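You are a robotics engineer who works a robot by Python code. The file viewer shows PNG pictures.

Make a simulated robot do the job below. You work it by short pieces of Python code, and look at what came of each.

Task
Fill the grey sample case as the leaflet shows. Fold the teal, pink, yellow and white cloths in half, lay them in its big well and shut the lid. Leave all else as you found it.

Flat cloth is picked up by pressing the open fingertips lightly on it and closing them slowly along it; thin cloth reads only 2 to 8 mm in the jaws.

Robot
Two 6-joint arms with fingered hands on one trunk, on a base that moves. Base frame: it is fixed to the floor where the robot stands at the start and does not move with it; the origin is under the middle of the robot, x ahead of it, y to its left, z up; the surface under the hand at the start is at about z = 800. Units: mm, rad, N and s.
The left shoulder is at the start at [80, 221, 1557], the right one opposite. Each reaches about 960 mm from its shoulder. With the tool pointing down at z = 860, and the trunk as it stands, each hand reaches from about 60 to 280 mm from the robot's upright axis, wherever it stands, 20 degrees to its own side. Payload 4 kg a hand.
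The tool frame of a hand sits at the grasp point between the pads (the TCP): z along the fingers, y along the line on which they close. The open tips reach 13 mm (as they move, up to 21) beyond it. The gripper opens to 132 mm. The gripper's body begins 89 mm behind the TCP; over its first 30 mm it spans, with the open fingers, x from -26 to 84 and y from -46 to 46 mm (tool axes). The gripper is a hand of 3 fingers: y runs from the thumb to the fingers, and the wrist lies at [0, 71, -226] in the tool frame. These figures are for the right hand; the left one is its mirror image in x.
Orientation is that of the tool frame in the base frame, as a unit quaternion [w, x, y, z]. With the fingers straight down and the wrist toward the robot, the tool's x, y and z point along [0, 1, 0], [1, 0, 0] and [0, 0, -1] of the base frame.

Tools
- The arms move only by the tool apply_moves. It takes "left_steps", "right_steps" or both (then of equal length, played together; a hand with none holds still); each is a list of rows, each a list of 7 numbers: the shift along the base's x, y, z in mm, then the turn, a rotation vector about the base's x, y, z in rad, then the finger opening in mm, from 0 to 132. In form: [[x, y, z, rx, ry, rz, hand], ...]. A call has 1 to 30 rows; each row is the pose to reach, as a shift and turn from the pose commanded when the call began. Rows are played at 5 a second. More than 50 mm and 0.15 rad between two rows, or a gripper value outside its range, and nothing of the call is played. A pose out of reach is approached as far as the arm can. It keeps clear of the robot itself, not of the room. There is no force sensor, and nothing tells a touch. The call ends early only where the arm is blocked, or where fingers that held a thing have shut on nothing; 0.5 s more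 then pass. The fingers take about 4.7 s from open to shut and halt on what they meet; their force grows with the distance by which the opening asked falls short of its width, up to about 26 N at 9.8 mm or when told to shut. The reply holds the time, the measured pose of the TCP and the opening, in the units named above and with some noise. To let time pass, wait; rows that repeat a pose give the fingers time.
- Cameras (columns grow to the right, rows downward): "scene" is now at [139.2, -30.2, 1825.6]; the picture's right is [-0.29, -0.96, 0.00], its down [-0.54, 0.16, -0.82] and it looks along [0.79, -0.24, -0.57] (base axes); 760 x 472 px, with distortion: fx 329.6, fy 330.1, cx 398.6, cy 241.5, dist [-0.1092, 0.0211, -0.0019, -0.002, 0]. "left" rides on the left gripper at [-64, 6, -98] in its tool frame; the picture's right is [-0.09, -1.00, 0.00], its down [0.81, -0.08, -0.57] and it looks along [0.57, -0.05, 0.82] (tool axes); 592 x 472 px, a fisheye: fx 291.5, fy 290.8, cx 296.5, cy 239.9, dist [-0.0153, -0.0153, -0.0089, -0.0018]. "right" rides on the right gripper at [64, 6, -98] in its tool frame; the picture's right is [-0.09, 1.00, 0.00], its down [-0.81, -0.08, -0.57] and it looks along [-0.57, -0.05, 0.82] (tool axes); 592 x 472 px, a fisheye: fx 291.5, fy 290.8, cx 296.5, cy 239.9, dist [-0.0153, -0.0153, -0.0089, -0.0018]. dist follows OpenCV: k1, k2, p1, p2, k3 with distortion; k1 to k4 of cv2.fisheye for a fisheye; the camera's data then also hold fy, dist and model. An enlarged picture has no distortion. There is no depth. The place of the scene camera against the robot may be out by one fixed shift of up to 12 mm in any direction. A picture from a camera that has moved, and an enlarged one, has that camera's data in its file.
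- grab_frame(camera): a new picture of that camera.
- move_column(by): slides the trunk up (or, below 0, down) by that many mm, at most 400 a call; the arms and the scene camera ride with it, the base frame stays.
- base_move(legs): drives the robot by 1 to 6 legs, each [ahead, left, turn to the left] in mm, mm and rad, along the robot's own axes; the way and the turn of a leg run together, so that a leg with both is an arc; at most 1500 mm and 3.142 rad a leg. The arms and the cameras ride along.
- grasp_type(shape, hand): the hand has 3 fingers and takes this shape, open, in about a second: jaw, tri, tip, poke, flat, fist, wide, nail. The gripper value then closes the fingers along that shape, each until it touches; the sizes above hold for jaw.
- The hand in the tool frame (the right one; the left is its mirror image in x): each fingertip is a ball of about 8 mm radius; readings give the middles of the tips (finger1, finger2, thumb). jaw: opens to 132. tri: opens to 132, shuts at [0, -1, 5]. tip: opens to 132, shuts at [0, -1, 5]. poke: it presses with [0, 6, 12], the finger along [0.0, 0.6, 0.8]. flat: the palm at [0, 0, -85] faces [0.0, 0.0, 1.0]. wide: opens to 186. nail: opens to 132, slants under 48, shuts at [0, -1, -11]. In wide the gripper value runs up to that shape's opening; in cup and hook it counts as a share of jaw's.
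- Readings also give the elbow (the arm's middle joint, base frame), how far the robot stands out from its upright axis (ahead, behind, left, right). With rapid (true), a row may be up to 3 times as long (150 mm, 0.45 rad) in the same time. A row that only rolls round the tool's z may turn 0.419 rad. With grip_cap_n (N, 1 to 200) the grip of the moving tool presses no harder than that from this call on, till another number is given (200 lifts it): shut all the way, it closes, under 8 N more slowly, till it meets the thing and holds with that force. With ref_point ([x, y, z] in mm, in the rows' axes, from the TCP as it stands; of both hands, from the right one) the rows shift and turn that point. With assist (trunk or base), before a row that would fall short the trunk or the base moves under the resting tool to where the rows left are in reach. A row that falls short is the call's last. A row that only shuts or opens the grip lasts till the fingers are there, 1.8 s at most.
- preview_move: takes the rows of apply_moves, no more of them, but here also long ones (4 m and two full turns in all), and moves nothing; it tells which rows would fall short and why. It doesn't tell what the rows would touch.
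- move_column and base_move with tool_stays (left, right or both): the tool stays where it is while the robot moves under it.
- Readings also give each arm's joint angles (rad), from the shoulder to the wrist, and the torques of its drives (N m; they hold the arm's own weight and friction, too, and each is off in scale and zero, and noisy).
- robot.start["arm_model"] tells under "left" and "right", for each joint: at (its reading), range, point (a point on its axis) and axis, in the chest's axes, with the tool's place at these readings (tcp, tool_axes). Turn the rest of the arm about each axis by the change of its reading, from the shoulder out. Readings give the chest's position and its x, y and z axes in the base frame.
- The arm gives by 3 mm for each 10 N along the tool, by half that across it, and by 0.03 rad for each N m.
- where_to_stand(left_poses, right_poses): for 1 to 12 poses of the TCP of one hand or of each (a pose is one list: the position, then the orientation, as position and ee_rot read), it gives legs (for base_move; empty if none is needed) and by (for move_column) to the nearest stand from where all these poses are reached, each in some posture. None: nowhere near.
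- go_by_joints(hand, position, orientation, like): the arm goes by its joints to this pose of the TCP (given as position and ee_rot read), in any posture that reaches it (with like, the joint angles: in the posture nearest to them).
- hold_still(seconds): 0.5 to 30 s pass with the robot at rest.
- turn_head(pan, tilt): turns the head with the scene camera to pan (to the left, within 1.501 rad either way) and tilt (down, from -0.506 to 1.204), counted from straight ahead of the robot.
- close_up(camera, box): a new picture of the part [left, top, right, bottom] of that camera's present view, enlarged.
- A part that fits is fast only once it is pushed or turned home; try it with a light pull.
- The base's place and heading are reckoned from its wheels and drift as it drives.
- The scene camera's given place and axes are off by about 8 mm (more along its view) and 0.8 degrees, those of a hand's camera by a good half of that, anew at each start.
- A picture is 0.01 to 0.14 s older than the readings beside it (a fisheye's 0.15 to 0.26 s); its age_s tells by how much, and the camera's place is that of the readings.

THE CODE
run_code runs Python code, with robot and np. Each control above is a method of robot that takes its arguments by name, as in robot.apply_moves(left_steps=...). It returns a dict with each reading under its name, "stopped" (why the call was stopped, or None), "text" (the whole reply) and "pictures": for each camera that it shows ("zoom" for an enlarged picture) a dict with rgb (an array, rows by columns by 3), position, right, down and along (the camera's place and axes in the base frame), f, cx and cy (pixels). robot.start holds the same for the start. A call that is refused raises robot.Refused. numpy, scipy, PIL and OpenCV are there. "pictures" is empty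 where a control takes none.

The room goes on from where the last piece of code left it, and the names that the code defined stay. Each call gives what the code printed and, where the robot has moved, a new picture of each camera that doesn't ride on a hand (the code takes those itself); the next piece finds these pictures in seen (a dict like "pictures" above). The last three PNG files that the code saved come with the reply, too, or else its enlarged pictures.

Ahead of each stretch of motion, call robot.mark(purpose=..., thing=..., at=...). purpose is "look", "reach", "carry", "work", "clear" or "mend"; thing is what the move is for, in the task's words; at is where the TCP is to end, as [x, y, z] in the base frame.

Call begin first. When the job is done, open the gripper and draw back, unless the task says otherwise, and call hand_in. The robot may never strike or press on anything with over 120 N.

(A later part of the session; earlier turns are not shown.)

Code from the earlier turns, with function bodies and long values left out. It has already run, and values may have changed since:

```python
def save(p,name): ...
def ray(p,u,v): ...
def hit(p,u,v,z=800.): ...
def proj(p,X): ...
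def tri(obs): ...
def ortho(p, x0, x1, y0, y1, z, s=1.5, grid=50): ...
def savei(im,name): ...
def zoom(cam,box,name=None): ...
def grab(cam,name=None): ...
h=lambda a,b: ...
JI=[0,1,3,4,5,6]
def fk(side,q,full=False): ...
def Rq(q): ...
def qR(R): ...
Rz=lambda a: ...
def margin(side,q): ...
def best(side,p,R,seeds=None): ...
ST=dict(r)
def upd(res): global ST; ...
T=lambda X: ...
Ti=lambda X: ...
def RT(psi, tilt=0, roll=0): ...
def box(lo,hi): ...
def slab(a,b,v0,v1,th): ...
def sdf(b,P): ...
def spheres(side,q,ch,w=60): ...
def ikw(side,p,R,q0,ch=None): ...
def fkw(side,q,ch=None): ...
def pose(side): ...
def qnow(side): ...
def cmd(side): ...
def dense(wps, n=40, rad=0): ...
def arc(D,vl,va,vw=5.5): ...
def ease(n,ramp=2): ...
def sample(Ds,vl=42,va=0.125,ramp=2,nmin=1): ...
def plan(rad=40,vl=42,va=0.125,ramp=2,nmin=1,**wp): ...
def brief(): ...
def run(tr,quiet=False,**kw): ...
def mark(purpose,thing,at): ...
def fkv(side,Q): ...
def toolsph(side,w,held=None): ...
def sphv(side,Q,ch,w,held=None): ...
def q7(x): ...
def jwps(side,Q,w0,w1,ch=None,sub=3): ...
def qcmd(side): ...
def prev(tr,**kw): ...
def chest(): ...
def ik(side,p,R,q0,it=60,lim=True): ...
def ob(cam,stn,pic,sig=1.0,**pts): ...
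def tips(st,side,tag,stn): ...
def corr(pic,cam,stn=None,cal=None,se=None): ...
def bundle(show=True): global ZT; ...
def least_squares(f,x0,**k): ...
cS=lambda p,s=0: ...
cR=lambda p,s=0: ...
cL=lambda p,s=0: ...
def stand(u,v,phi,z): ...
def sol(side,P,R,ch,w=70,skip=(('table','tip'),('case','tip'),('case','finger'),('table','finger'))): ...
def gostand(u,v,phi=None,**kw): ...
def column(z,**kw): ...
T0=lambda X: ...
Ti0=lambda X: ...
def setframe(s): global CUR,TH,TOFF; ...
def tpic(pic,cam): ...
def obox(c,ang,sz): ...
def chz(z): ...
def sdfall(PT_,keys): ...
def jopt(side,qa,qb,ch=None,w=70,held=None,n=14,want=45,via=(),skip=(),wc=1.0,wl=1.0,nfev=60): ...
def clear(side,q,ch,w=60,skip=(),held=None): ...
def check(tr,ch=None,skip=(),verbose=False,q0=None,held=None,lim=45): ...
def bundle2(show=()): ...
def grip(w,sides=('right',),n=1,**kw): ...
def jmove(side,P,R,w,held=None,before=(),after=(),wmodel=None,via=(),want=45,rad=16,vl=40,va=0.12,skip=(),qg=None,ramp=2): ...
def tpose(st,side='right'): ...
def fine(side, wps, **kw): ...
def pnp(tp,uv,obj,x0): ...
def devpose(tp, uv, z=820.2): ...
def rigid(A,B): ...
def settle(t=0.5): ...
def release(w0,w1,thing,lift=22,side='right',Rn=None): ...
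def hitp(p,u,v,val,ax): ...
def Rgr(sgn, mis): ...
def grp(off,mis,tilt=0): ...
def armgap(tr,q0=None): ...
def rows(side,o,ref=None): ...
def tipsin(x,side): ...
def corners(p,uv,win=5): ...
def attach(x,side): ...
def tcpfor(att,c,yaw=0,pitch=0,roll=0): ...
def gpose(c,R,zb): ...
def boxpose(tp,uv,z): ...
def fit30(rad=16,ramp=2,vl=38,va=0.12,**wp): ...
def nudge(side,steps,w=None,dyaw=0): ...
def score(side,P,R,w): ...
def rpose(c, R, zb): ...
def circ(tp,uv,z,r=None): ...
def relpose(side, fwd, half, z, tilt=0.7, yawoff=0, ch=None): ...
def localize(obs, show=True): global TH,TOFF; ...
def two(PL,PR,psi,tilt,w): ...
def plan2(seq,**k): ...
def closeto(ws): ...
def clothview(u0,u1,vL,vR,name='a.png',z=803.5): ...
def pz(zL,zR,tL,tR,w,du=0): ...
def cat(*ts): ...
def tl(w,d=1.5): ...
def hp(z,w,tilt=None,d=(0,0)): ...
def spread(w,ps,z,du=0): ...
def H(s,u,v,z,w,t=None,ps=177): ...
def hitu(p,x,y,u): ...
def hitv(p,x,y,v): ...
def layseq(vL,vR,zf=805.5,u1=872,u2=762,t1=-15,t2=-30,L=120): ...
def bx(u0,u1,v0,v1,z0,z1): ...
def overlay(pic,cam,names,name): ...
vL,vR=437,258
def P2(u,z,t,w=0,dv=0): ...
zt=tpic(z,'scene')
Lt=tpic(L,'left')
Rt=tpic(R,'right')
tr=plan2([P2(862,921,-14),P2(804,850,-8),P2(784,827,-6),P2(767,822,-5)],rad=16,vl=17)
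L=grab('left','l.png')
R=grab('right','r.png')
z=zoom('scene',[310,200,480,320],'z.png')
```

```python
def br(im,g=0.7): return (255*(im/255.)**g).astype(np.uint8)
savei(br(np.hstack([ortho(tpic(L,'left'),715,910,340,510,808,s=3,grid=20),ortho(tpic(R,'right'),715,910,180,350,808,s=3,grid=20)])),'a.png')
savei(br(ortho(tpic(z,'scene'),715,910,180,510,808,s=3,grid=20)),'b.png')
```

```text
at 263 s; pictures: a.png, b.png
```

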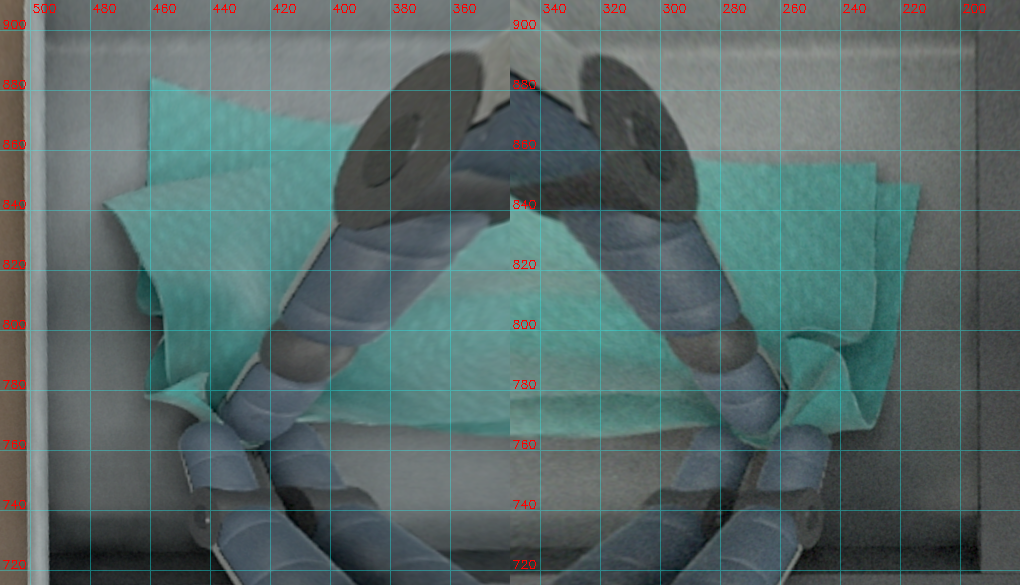

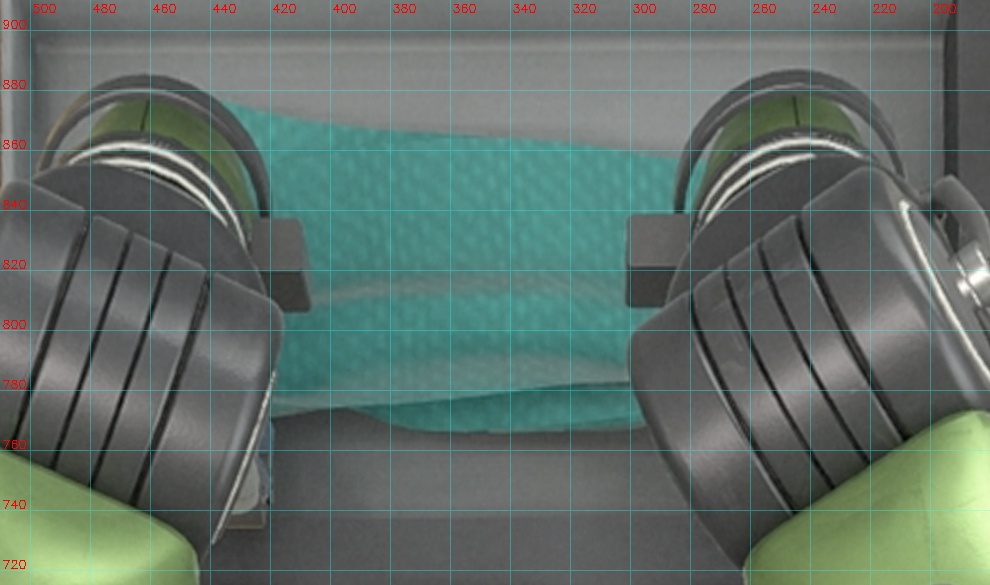

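```python
mark('clear','teal cloth',Ti([735,437,910]))
def rowsP(lst): return {s:[p[s] for p in lst] for s in('left','right')}
tr=rowsP([P2(770,822,-5,14),P2(772,822,-5,22),P2(772,823,-5,24),P2(766,828,-5,24),P2(757,836,-5,24),P2(748,847,-5,24),P2(741,863,-5,26),P2(736,886,-5,30),P2(733,915,-5,35),P2(732,935,-5,40)])
check(tr,lim=15)
run(tr);settle()
L=grab('left','l.png');R=grab('right','r.png');z=zoom('scene',[310,200,480,320],'z.png')
savei(br(np.hstack([ortho(tpic(L,'left'),715,910,340,510,808,s=3,grid=20),ortho(tpic(R,'right'),715,910,180,350,808,s=3,grid=20)])),'a.png')
```

```text
left 10 rows; ikerr 0.000 margin 0.23 maxdq 0.09 q [-0.34 -0.16  2.02 -0.27 -1.12 -2.77] {'cnear': (-3, 'tip', 5), 'table': (4, 'tip', 0), 'yelP': (13, 'tip', 5)}
right 10 rows; ikerr 0.000 margin 0.36 maxdq 0.09 q [-0.48 -0.11  1.97 -0.36 -1.16 -2.64] {'cnear': (-3, 'tip', 5), 'table': (4, 'tip', 0)}
left T [732.  436.8 935. ] w 40.0 q [-0.34 -0.16  2.02 -0.27 -1.11 -2.77] cmd err [ 0.  -0.2  0. ]
right T [732.2 258.5 934.9] w 40.0 q [-0.48 -0.11  1.97 -0.37 -1.16 -2.63] cmd err [ 0.2  0.5 -0.1]
chest [ 264.7  324.1 1469.6] robot [350.9, 237.8, -0.323] clock 265.5 stopped None
at 266 s; pictures: scene, r.png, z.png, a.png
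```

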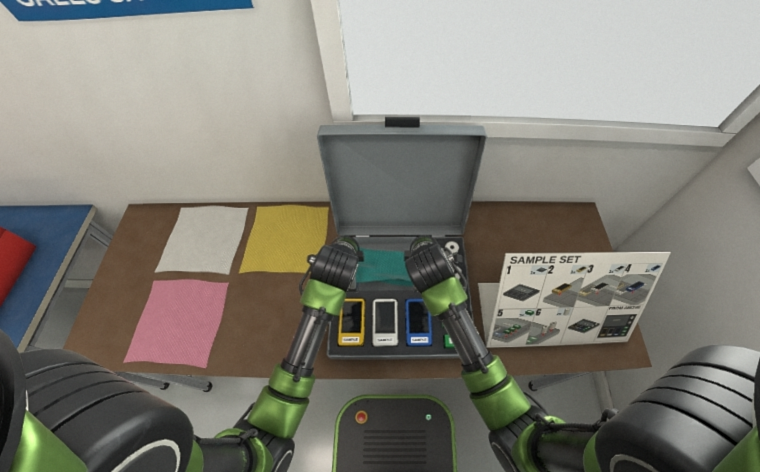

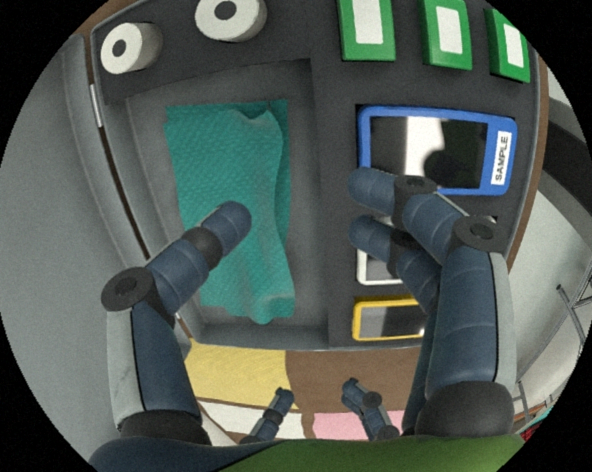

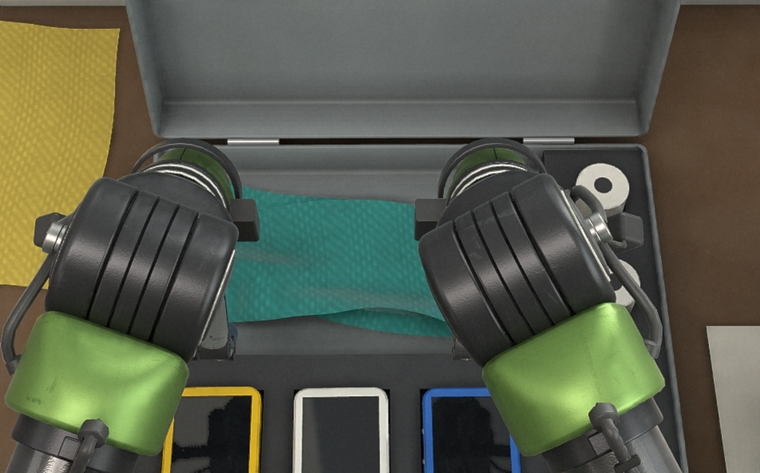

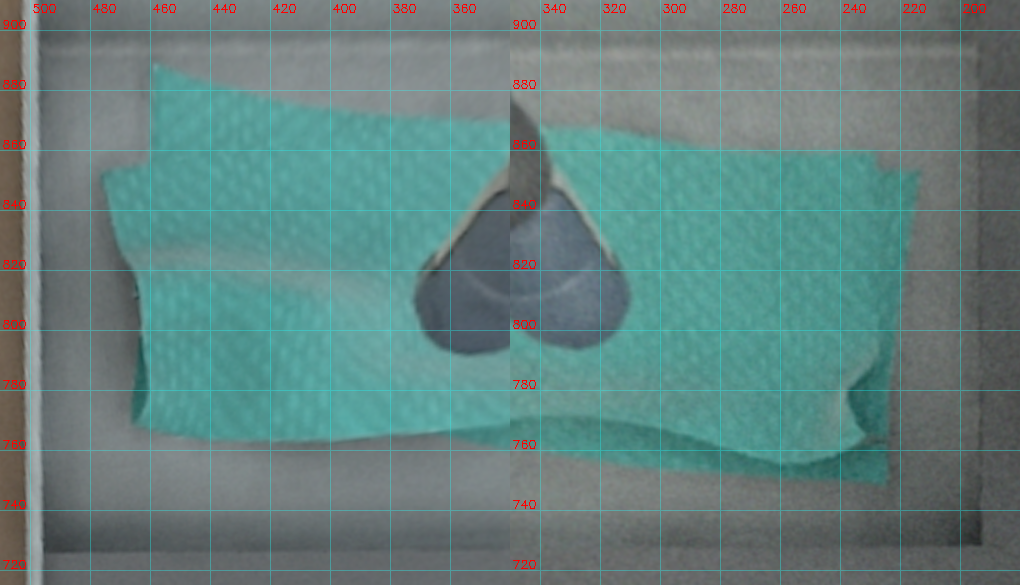

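```python
save(L,'l.png')
a=zoom('left',[290,90,470,230]);savei(br(a['rgb']),'zl.png');b=zoom('right',[140,70,320,210]);savei(br(b['rgb']),'zr.png')
c=zoom('right',[180,260,320,350]);savei(br(c['rgb']),'zr2.png')
```

```text
at 266 s; pictures: zl.png, zr.png, zr2.png
```

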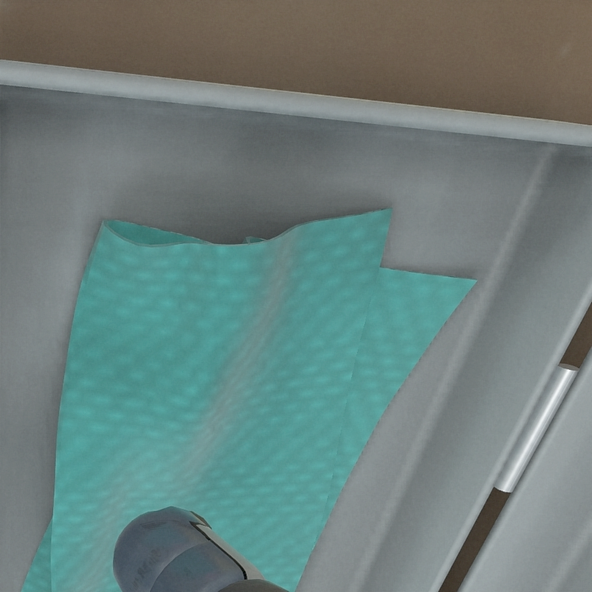

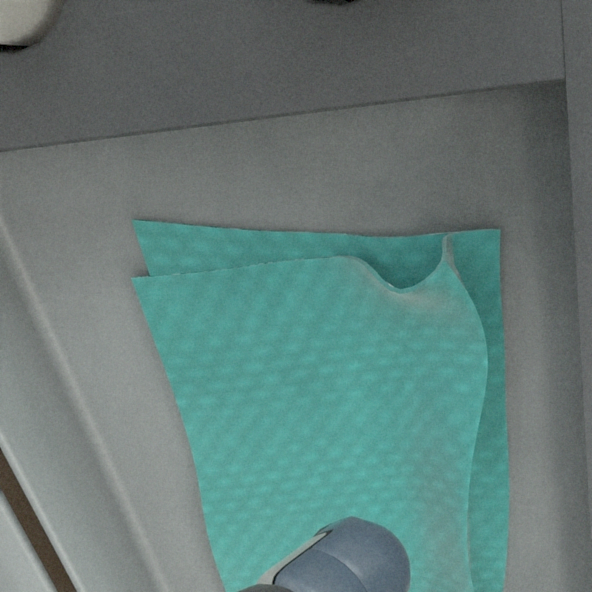

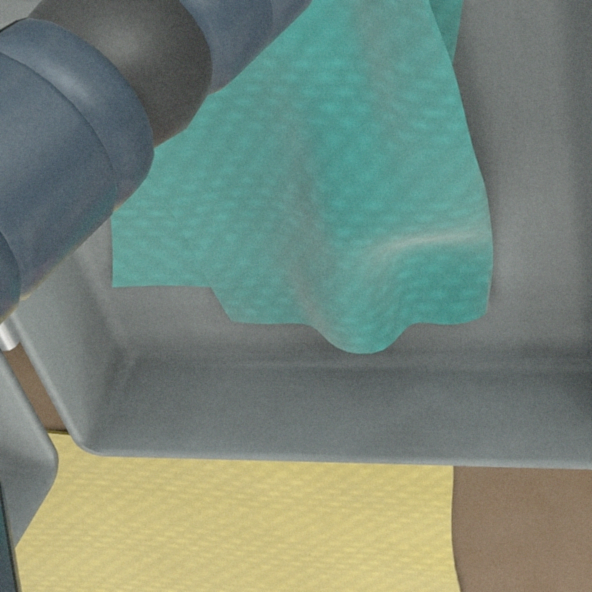

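```python
ct=tpic(c,'right');at=tpic(a,'left');bt=tpic(b,'right')
for p in ((112,286),(213,288),(232,322),(310,325),(335,345),(360,353),(390,345),(410,324),(460,323),(490,310)): print(p,hitv(ct,*p,463).round(0),hit(ct,*p,808).round(0))
print('top corner',tri([(at,391,209),(ct,232,322)]))
print('bottom corner',tri([(at,477,280),(ct,112,286)]))
print('fold',tri([(at,105,220),(ct,489,312)]))
print('right top',hit(bt,133,278,809),'right bottom',hit(bt,133,219,807),'fold',hit(bt,500,229,807))
```

```text
(112, 286) [892. 463. 800.] [886. 454. 808.]
(213, 288) [857. 463. 801.] [853. 455. 808.]
(232, 322) [847. 463. 814.] [850. 471. 808.]
(310, 325) [821. 463. 815.] [825. 472. 808.]
(335, 345) [812. 463. 823.] [818. 482. 808.]
(360, 353) [803. 463. 826.] [811. 486. 808.]
(390, 345) [795. 463. 823.] [800. 481. 808.]
(410, 324) [790. 463. 815.] [792. 471. 808.]
(460, 323) [774. 463. 814.] [776. 471. 808.]
(490, 310) [766. 463. 809.] [766. 465. 808.]
top corner (array([853.67, 475.59, 804.6 ]), [1.3074218452113375, 1.3074218452109168])
bottom corner (array([889.73, 458.19, 805.07]), [1.6068798076341304, 1.60687980763384])
fold (array([767.71, 465.84, 807.99]), [1.2578286728018966, 1.257828672802387])
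right top [857.83 228.41 809.  ] right bottom [852.64 213.57 807.  ] fold [747.71 224.94 807.  ]
at 266 s; pictures: none, as the robot has not moved
```

```python
def thumbpose(X,R,w): return Ti(X)-R@np.array([0,-(w/2+9),4.])
ch=chest();q=qnow('left');print(q)
for ps in (150,160,170,180,190,200,210):
    o=[]
    for X in ((846,468,809),(878,464,809)):
        R=RT(ps,18);p=thumbpose(X,R,95);r=sol('left',T(p),R,ch,w=95,skip=(('table','tip'),('table','finger')))
        o.append(None if r is None else (round(float(r[1]),2),r[0][JI].round(2).tolist(),r[2][:2]))
    print(ps,o)
```

```text
[-0.34 -0.16  0.    2.02 -0.27 -1.11 -2.77]
150 [(0.3, [-0.11, 0.22, 1.33, 0.16, -1.2, 2.7], [(0, 'cleft', 'tip'), (15, 'cnear', 'tip')]), (0.31, [-0.11, 0.32, 1.19, 0.16, -1.16, 2.69], [(-4, 'cleft', 'tip'), (-2, 'cfar', 'finger')])]
160 [(0.1, [-0.13, 0.22, 1.34, 0.09, -1.18, 2.9], [(-4, 'cleft', 'tip'), (8, 'cnear', 'tip')]), (0.1, [-0.13, 0.31, 1.2, 0.09, -1.14, 2.9], [(-3, 'cfar', 'finger'), (0, 'cleft', 'tip')])]
170 [None, None]
180 [(0.04, [-0.17, 0.21, 1.34, -0.07, -1.18, -2.96], [(6, 'cnear', 'tip'), (9, 'cleft', 'tip')]), (0.04, [-0.16, 0.31, 1.2, -0.07, -1.14, -2.96], [(-3, 'cfar', 'finger'), (10, 'lidL', 'flange')])]
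190 [(0.25, [-0.18, 0.22, 1.33, -0.14, -1.2, -2.75], [(6, 'cnear', 'tip'), (14, 'cleft', 'finger')]), (0.25, [-0.18, 0.32, 1.19, -0.14, -1.16, -2.75], [(-3, 'cfar', 'finger'), (11, 'lidL', 'flange')])]
200 [(0.45, [-0.2, 0.23, 1.32, -0.21, -1.22, -2.55], [(8, 'cnear', 'tip'), (11, 'cleft', 'finger')]), (0.46, [-0.2, 0.33, 1.18, -0.21, -1.18, -2.55], [(-3, 'cfar', 'finger'), (12, 'lidL', 'flange')])]
210 [(0.65, [-0.22, 0.25, 1.29, -0.27, -1.26, -2.35], [(9, 'cleft', 'finger'), (14, 'cnear', 'tip')]), (0.65, [-0.21, 0.35, 1.15, -0.27, -1.22, -2.35], [(-2, 'cfar', 'finger'), (12, 'lidL', 'flange')])]
at 266 s; pictures: none, as the robot has not moved
```

```python
R_=RT(200,13);w=92
X0=np.array([846,468.5,0.]);X1=np.array([878,464,0.])
def tp_(X,z): return (thumbpose([X[0],X[1],z],R_,w),R_,w)
mark('mend','teal cloth',T(tp_(X0,809)[0]) if False else tp_(X0,809)[0])
tr=plan(rad=20,vl=16,nmin=11,left=[tp_(X0+[-8,-6,0],885),tp_(X0,850),tp_(X0,822)])
print([round(x[2]) for x in tr['left']])
check(tr,lim=30);armgap(tr)
t2={'left':[tp_(X0,809),tp_(X1,809),tp_(X1,840)]};check(t2,lim=30)
```

```text
[42, 45, 50, 56, 61, 66, 71, 76, 82, 87, 92, 92, 92, 92, 92, 92]
left 16 rows; ikerr 0.000 margin 0.24 maxdq 0.06 q [-0.22  0.18  1.41 -0.27 -1.2  -2.52] {'cnear': (10, 'tip', 15), 'cleft': (15, 'tip', 15), 'table': (10, 'tip', 15)}
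arm gap (49, 0, 'wrist', 'wrist')
left 3 rows; ikerr 0.000 margin 0.47 maxdq 0.66 q [-0.22  0.27  1.34 -0.26 -1.22 -2.53] {'table': (-2, 'tip', 0), 'cnear': (7, 'tip', 0), 'cleft': (12, 'finger', 0), 'cfar': (0, 'finger', 1), 'lidL': (19, 'finger', 1)}
at 266 s; pictures: none, as the robot has not moved
```

```python
def tpw(X,z,ww): return (thumbpose([X[0],X[1],z],R_,w),R_,ww)
tr=plan(rad=20,vl=16,nmin=10,left=[tpw(X0+[-8,-6,0],880,68),tpw(X0,848,82),tpw(X0,820,92)])
print([round(x[2]) for x in tr['left']]);check(tr,lim=30)
run(tr);settle()
def thumbT(s='left'):
    p,R=pose(s);return T(p+R@np.array(ST[s+'_fingertips'][2]))
print(thumbT())
L=grab('left');savei(br(L['rgb']),'l.png');R=grab('right');savei(br(R['rgb']),'r.png')
savei(br(ortho(tpic(L,'left'),740,910,400,510,806,s=4,grid=20)),'a.png')
```

```text
[42, 45, 50, 56, 61, 66, 71, 76, 82, 87, 90, 92]
left 12 rows; ikerr 0.000 margin 0.24 maxdq 0.09 q [-0.22  0.18  1.4  -0.27 -1.19 -2.52] {'cnear': (9, 'tip', 11), 'cleft': (14, 'tip', 11), 'table': (8, 'tip', 11)}
left T [796.2 450.7 836.5] w 91.8 q [-0.22  0.18  1.41 -0.27 -1.19 -2.52] cmd err [-0.2  0.2  0.2]
right T [732.  258.4 934.9] w 40.0 q [-0.49 -0.11  1.97 -0.37 -1.16 -2.63] cmd err [ 0.   0.4 -0.1]
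chest [ 265.1  324.  1469.6] robot [350.9, 237.8, -0.323] clock 268.8 stopped None
[846.64 468.29 819.98]
at 269 s; pictures: scene, l.png, r.png, a.png
```

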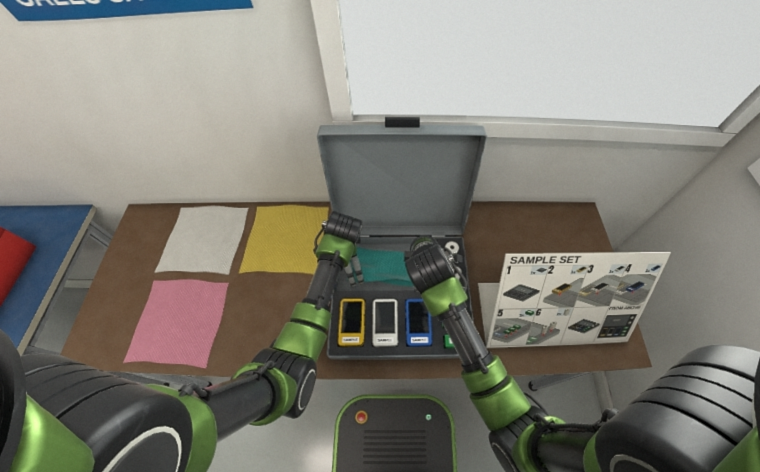

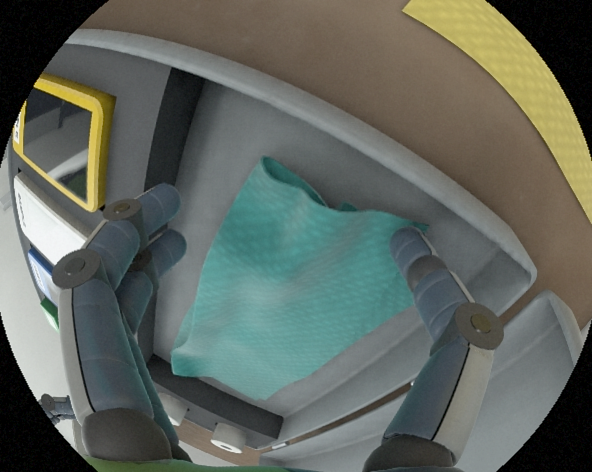

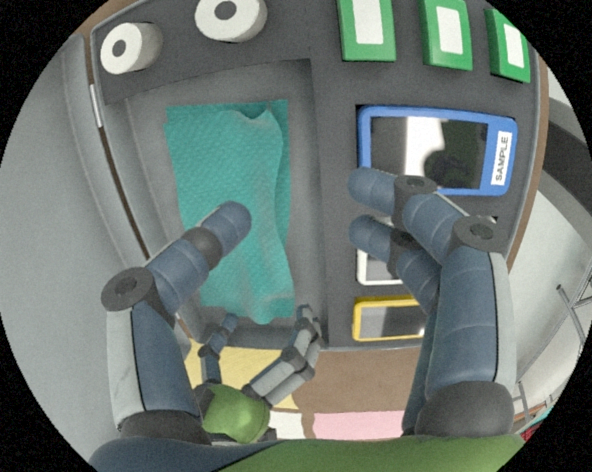

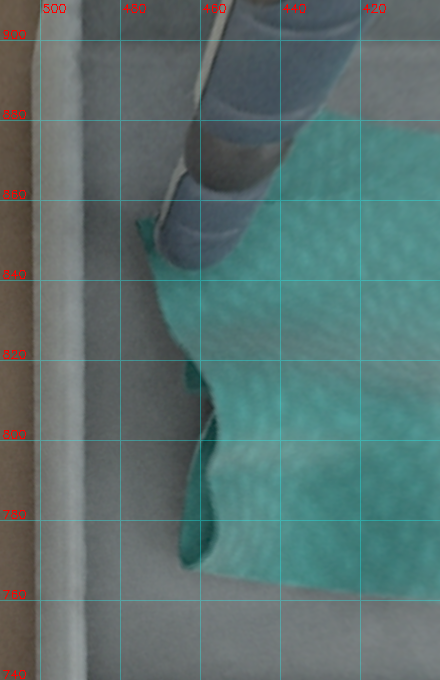

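```python
X0=np.array([847.5,468.2,0.]);X1=np.array([878,464.5,0.])
tr={'left':[tp_(X0,813),tp_(X0,808.5)]+[tp_(X0+(X1-X0)*f,808.5) for f in (0.08,0.24,0.42,0.6,0.78,0.92,1.0)]}
run(tr);settle();print(thumbT())
L=grab('left');savei(br(L['rgb']),'l.png');R=zoom('right',[150,230,350,380]);savei(br(R['rgb']),'r.png')
savei(br(ortho(tpic(L,'left'),740,910,400,510,806,s=4,grid=20)),'a.png')
```

```text
left T [829.1 446.3 829.5] w 92.5 q [-0.22  0.27  1.26 -0.29 -1.12 -2.5 ] cmd err [ 0.7 -0.1  4.7]
right T [731.3 257.9 935.4] w 40.0 q [-0.48 -0.11  1.97 -0.37 -1.16 -2.63] cmd err [-0.7 -0.1  0.4]
chest [ 262.9  323.6 1469.6] robot [350.9, 237.8, -0.323] clock 271.6 stopped None
[879.63 464.03 813.95]
at 272 s; pictures: scene, l.png, r.png, a.png
```

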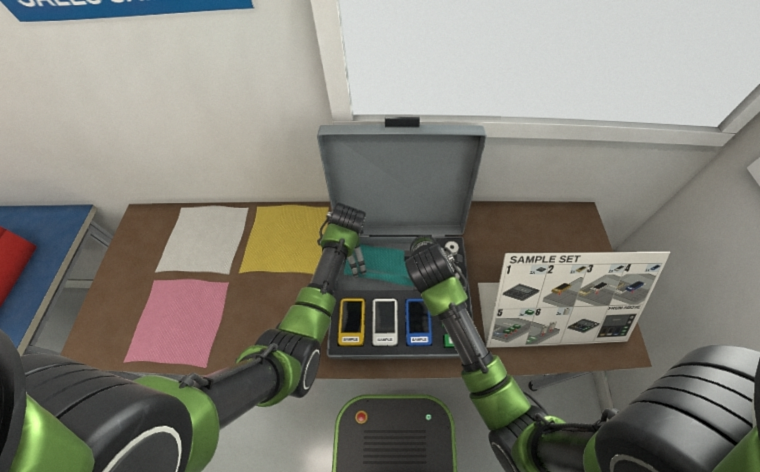

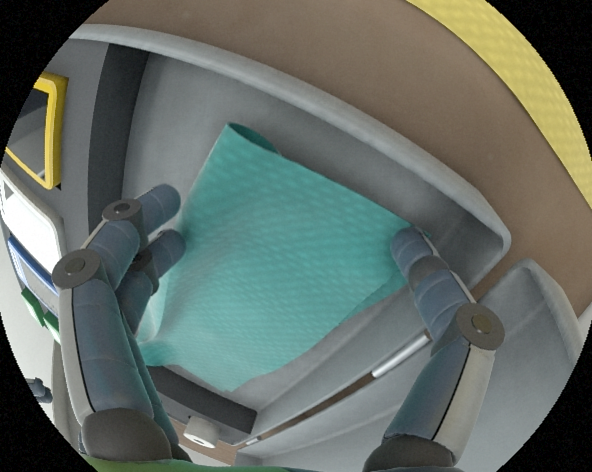

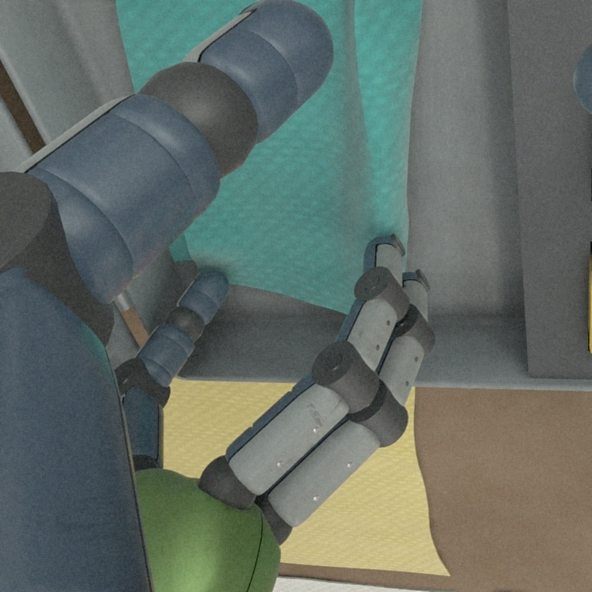

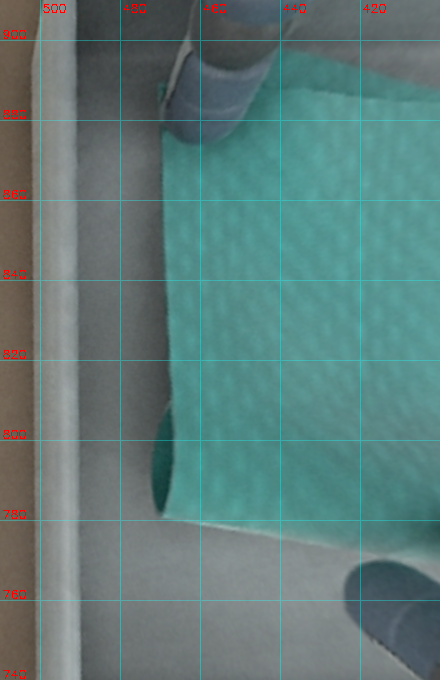

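```python
mark('clear','teal cloth',Ti([660,417,915]))
p0,R0=cmd('left')
trL=plan(rad=25,vl=30,nmin=10,left=[(p0+np.array([0,0,22]),R0,92),(Ti([790,440,890]),RT(193,8),76),(Ti([660,417,915]),RT(178.2,1.5),40)])
n=len(trL['left'])
trR=plan(rad=25,vl=30,nmin=n,right=[(Ti([658,237,915]),RT(178.2,1.5),40)])
print(n,len(trR['right']),[round(x[2]) for x in trL['left']])
def pad(*ts):
    o={};[o.update(t) for t in ts];n=max(len(v) for v in o.values())
    return {s:v+[v[-1]]*(n-len(v)) for s,v in o.items()}
tr=pad(trL,trR);check(tr,lim=30);armgap(tr)
run(tr);settle()
L=grab('left');R=grab('right');z=zoom('scene',[310,200,480,320],'z.png')
savei(br(np.hstack([ortho(tpic(L,'left'),715,910,340,510,808,s=3,grid=20),ortho(tpic(R,'right'),715,910,180,350,808,s=3,grid=20)])),'a.png')
```

```text
13 13 [92, 91, 86, 81, 76, 71, 65, 60, 55, 50, 45, 42, 40]
left 13 rows; ikerr 0.000 margin 0.31 maxdq 0.10 q [-0.46 -0.26  2.07 -0.28 -1.2  -2.69] {'cfar': (1, 'tip', 0), 'table': (5, 'tip', 0), 'cleft': (18, 'tip', 0), 'lidL': (19, 'finger', 0)}
right 13 rows; ikerr 0.000 margin 0.36 maxdq 0.01 q [-0.5  -0.25  2.06 -0.34 -1.24 -2.6 ] {}
arm gap (52, 10, 'wrist', 'wrist')
left T [659.7 417.3 914.9] w 41.4 q [-0.46 -0.26  2.08 -0.27 -1.2  -2.69] cmd err [-0.3  0.3 -0.1]
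right T [657.8 237.5 915.3] w 40.0 q [-0.5  -0.25  2.07 -0.35 -1.23 -2.59] cmd err [-0.2  0.5  0.3]
chest [ 264.   324.  1469.7] robot [350.9, 237.8, -0.323] clock 275.4 stopped None
at 276 s; pictures: scene, z.png, a.png
```

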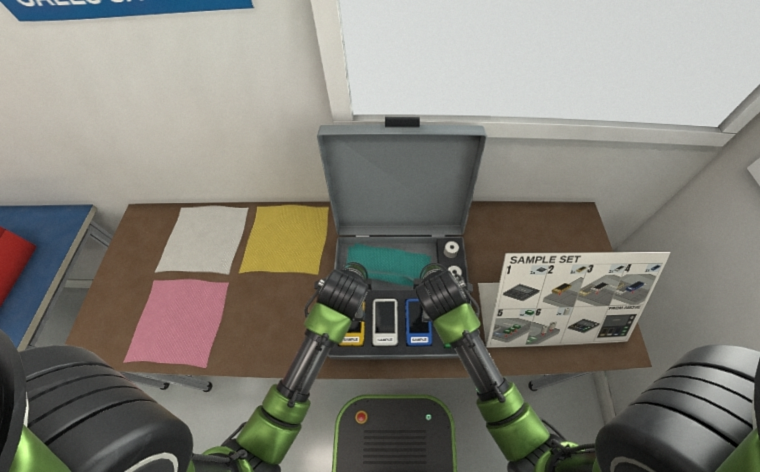

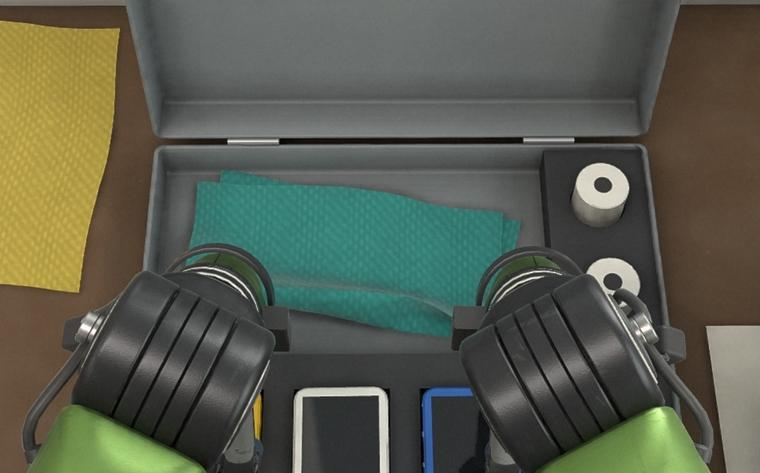

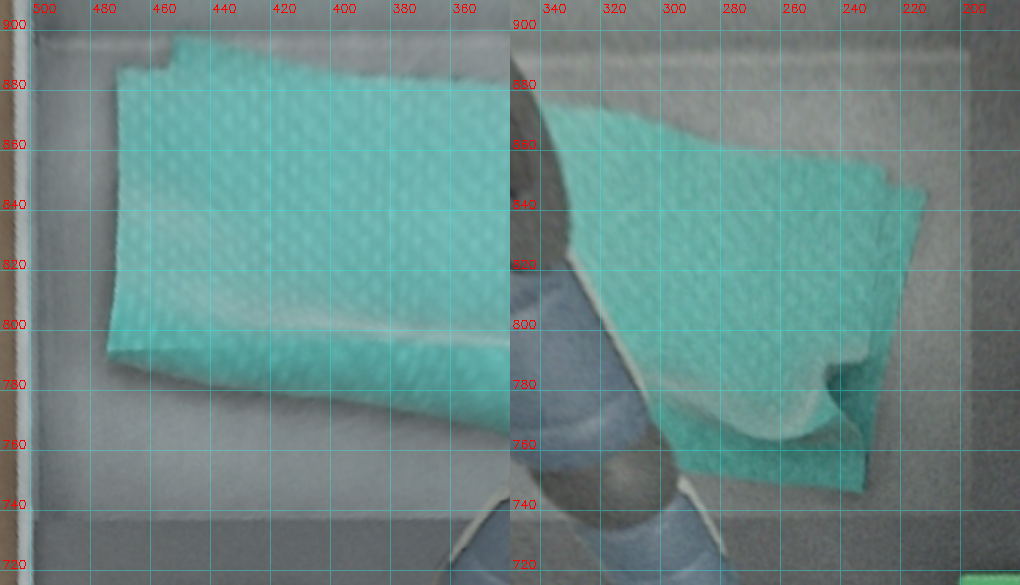

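```python
mark('reach','pink cloth',Ti([660,1040,915]))
gostand(265,945,0);settle()
S=grab('scene');L=grab('left','l.png');R=grab('right','r.png')
overlay(S,'scene',['wFL','wFR','wBL','wBR','pFL','pFR','pBL','pBR','yFL','yBL','yFR','cBL','cTR','LTL','LBR','tabBR','lidTL','latL','latR'],'s2.png')
```

```text
leg [  3.74 618.35] -0.0011415514181507547
left T [ 664.6 1032.2  915.2] w 41.4 q [-0.46 -0.26  2.08 -0.28 -1.2  -2.69] cmd err 
right T [662.5 852.8 915. ] w 40.0 q [-0.5  -0.25  2.07 -0.35 -1.23 -2.59] cmd err 
chest [ 268.8  939.  1469.6] robot [552.0, 819.0, -0.335] clock 279.6 stopped None
at 280 s; pictures: scene, l.png, r.png, s2.png
```

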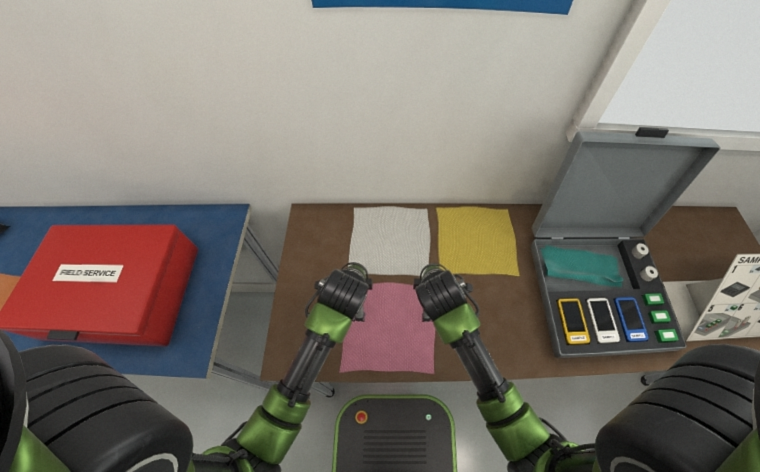

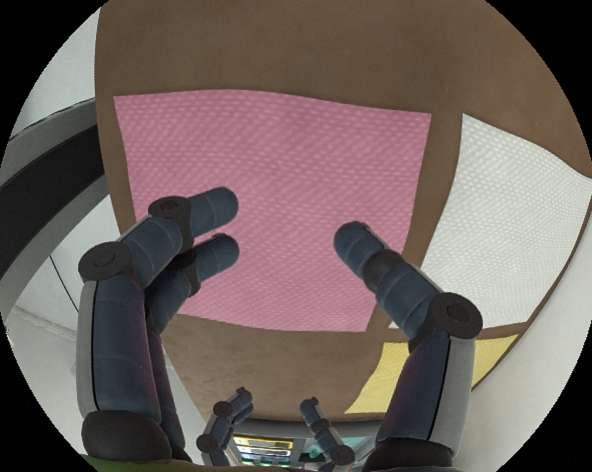

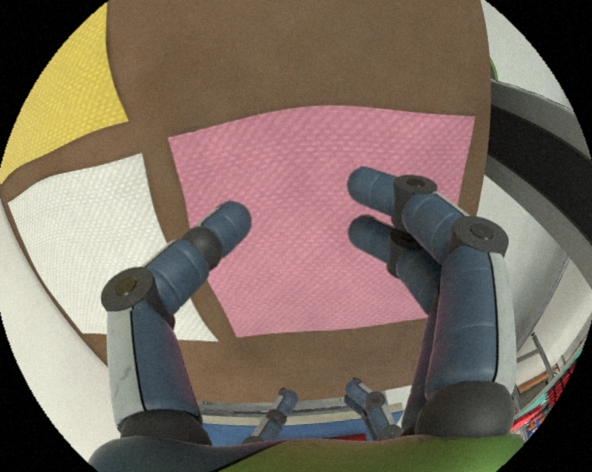

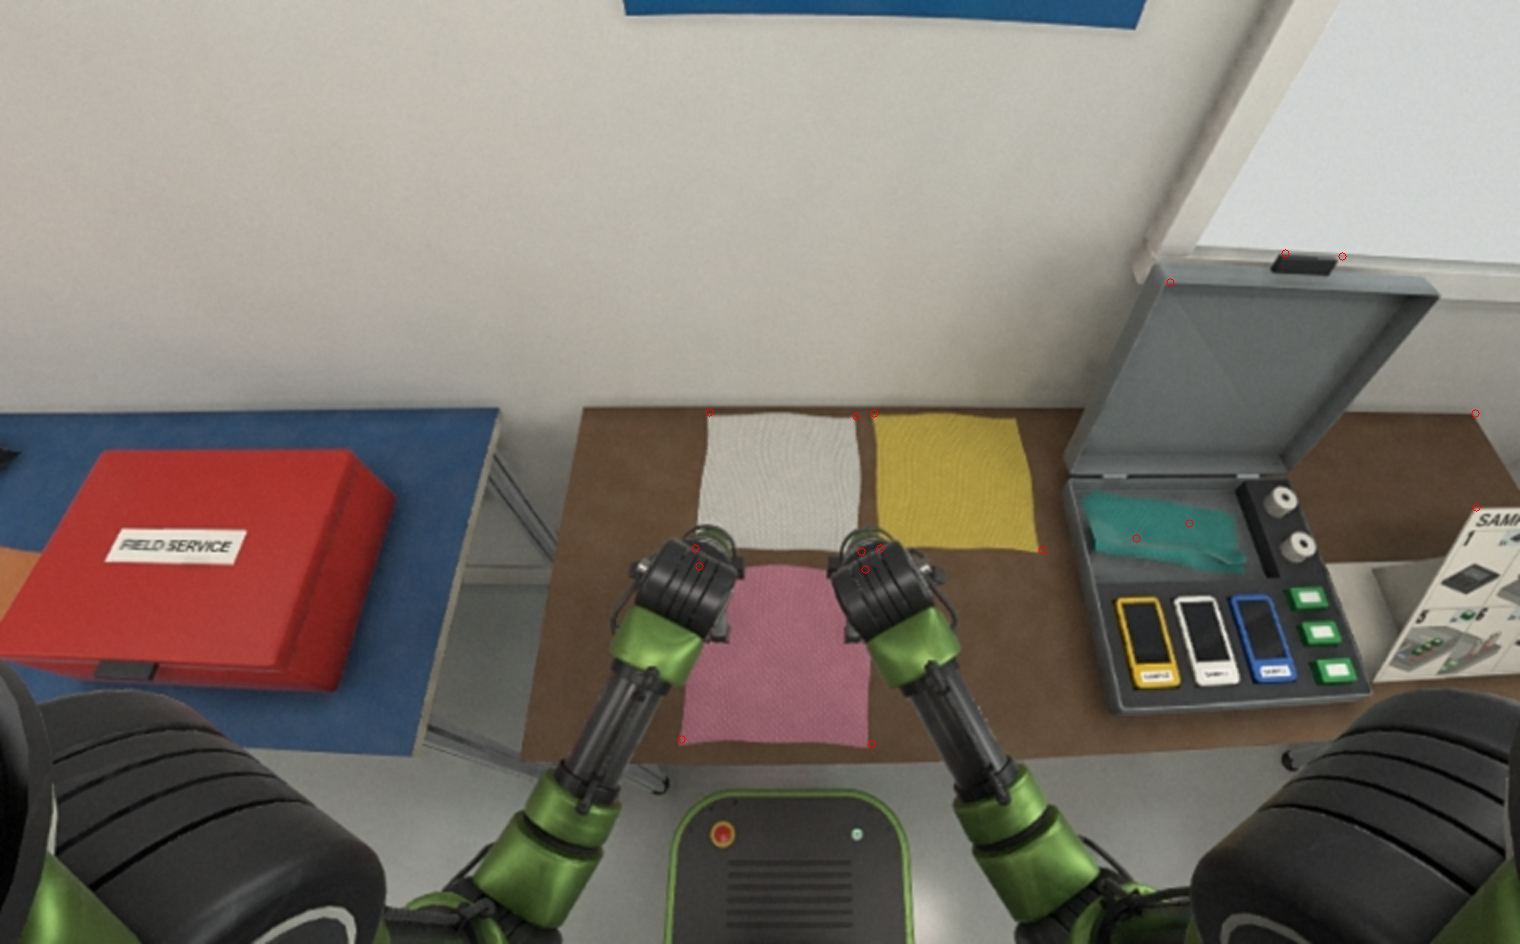

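```python
localize([(L,'left','pFL',114,96),(L,'left','pBL',431,113.5),(L,'left','wFL',463.5,113.5),(R,'right','pBR',168,137),(R,'right','pFR',475.5,116),(R,'right','wFR',142,153),(R,'right','yFL',129,122)])
savei(np.hstack([ortho(tpic(L,'left'),490,800,950,1110,804.5,s=3,grid=20),ortho(tpic(R,'right'),490,800,800,960,804.5,s=3,grid=20)]),'a.png')
brief()
```

```text
shift [ 5.  -3.2] deg -0.18 base [272.1 938.6] phi -0.44
[[0.3, -0.7], [0.3, 0.6], [0.6, -0.0], [0.5, -1.5], [1.2, -0.5], [-1.9, 1.1], [-1.9, 0.8]]
left T [ 669.1 1031.4  915.1] w 41.4 q [-0.46 -0.26  2.08 -0.28 -1.2  -2.69] cmd err 
right T [667.8 852.  915.2] w 40.0 q [-0.5  -0.25  2.07 -0.35 -1.23 -2.59] cmd err 
chest [ 273.7  937.4 1469.6] robot [552.0, 819.2, -0.335] clock 280.1 stopped None
at 280 s; pictures: a.png
```

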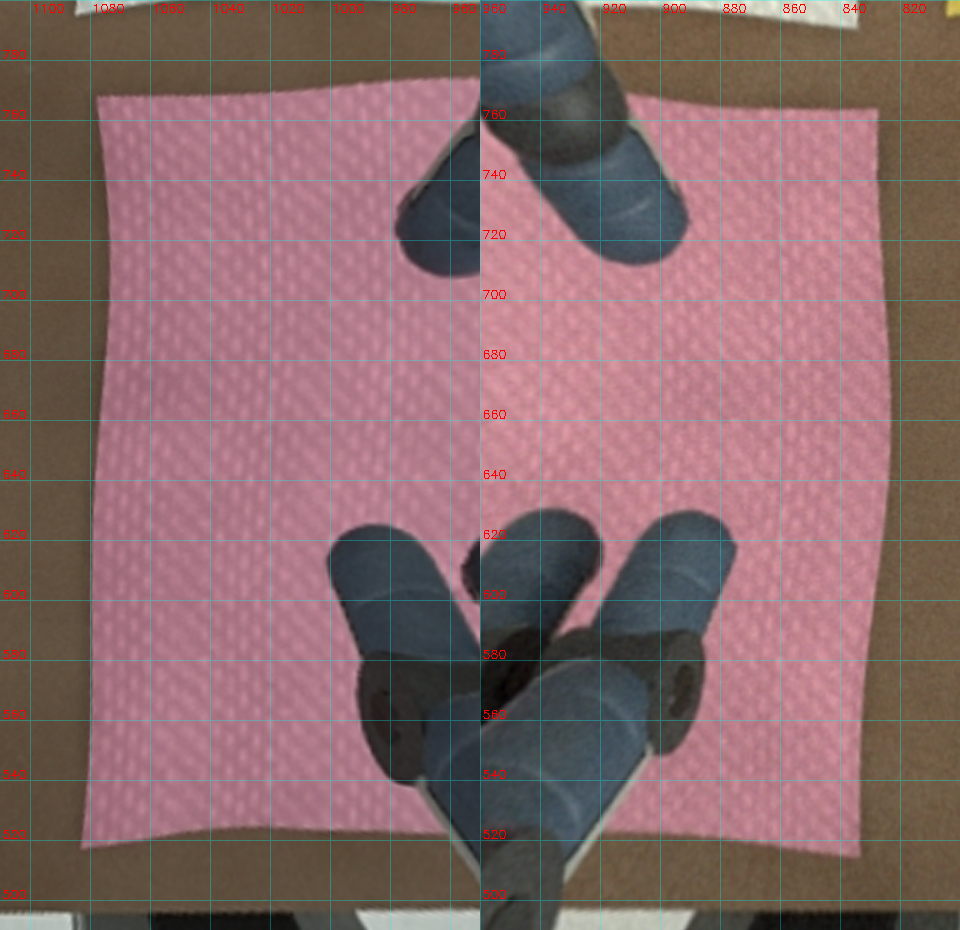

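```python
HP={'left':[644.0,1043.0,178.8],'right':[640.2,863.0,178.8]}
mark('reach','pink cloth',Ti([644,1043,813]))
t0=plan(rad=25,vl=26,nmin=5,**{s:[(Ti([HP[s][0],HP[s][1],850]),RT(178.8,tl(44)),44),(Ti([HP[s][0],HP[s][1],822]),RT(178.8,tl(44)),44)] for s in HP})
tr=cat(t0,hp(816,44),hp(812.6,44),hp(812.6,44),*[hp(812.7,w) for w in (40.5,37,33.5,30,26.5,23)])
print(len(tr['left']),[round(T(x[0])[2]) for x in tr['left']])
check(tr,lim=30,skip=(('table','tip'),('table','finger')));armgap(tr)
run(tr);print(ST['left_fingertips'],ST['right_fingertips'])
L=grab('left','l.png');R=grab('right','r.png')
savei(np.hstack([ortho(tpic(L,'left'),490,800,950,1110,804.5,s=3,grid=20),ortho(tpic(R,'right'),490,800,800,960,804.5,s=3,grid=20)]),'a.png')
```

```text
15 [908, 893, 870, 846, 830, 822, 816, 813, 813, 813, 813, 813, 813, 813, 813]
left 15 rows; ikerr 0.000 margin 0.32 maxdq 0.07 q [-0.46 -0.32  1.83 -0.33 -0.92 -2.58] {}
right 15 rows; ikerr 0.000 margin 0.42 maxdq 0.06 q [-0.58 -0.29  1.8  -0.43 -0.99 -2.4 ] {}
arm gap (51, 0, 'wrist', 'wrist')
left T [ 642.9 1042.8  814.9] w 22.0 q [-0.46 -0.33  1.83 -0.34 -0.92 -2.57] cmd err [-1.1 -0.2  2.2]
right T [639.1 863.5 814.6] w 23.0 q [-0.58 -0.29  1.8  -0.43 -0.99 -2.4 ] cmd err [-1.1  0.5  1.9]
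chest [ 271.9  937.7 1469.7] robot [551.9, 819.2, -0.335] clock 283.7 stopped None
[[-11.9, 19.8, 5.3], [12.3, 19.9, 4.5], [0.3, -17.6, 3.4]] [[12.5, 20.5, 5.5], [-10.9, 18.9, 4.6], [0.5, -20.4, 4.0]]
at 284 s; pictures: scene, l.png, r.png, a.png
```

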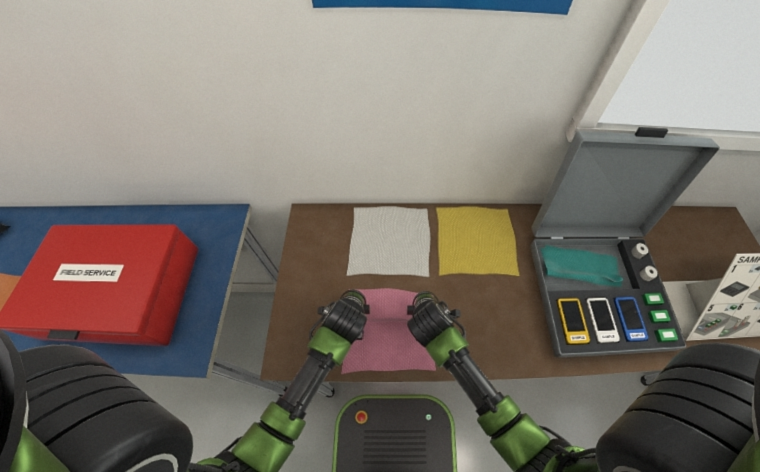

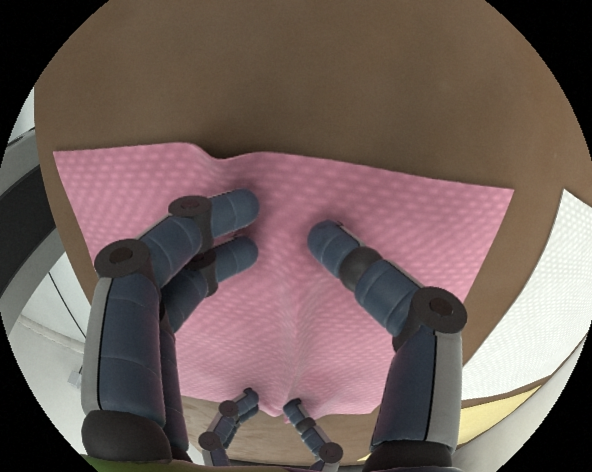

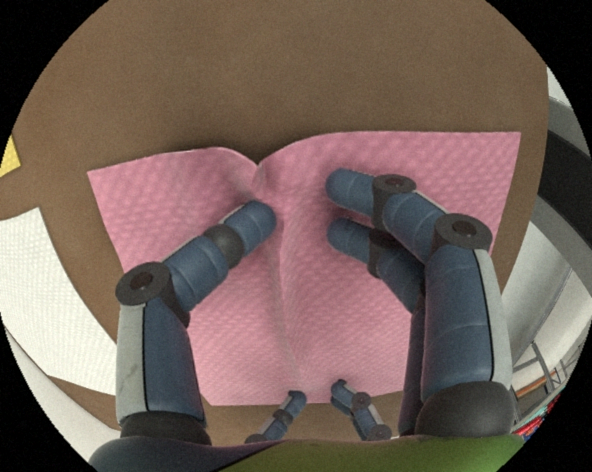

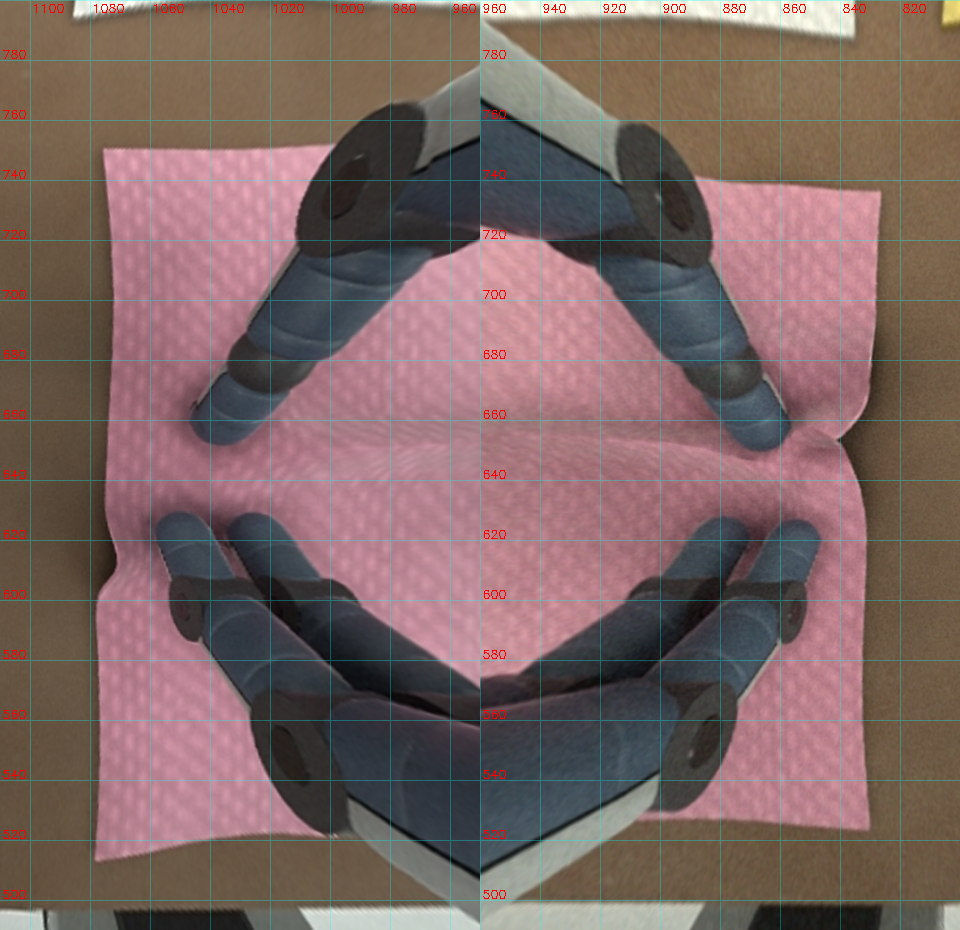

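```python
a=zoom('right',[170,110,370,270],'zr.png');b=zoom('left',[160,110,380,290],'zl.png');c=zoom('scene',[335,275,445,385],'zs.png')
```

```text
at 284 s; pictures: zr.png, zl.png, zs.png
```

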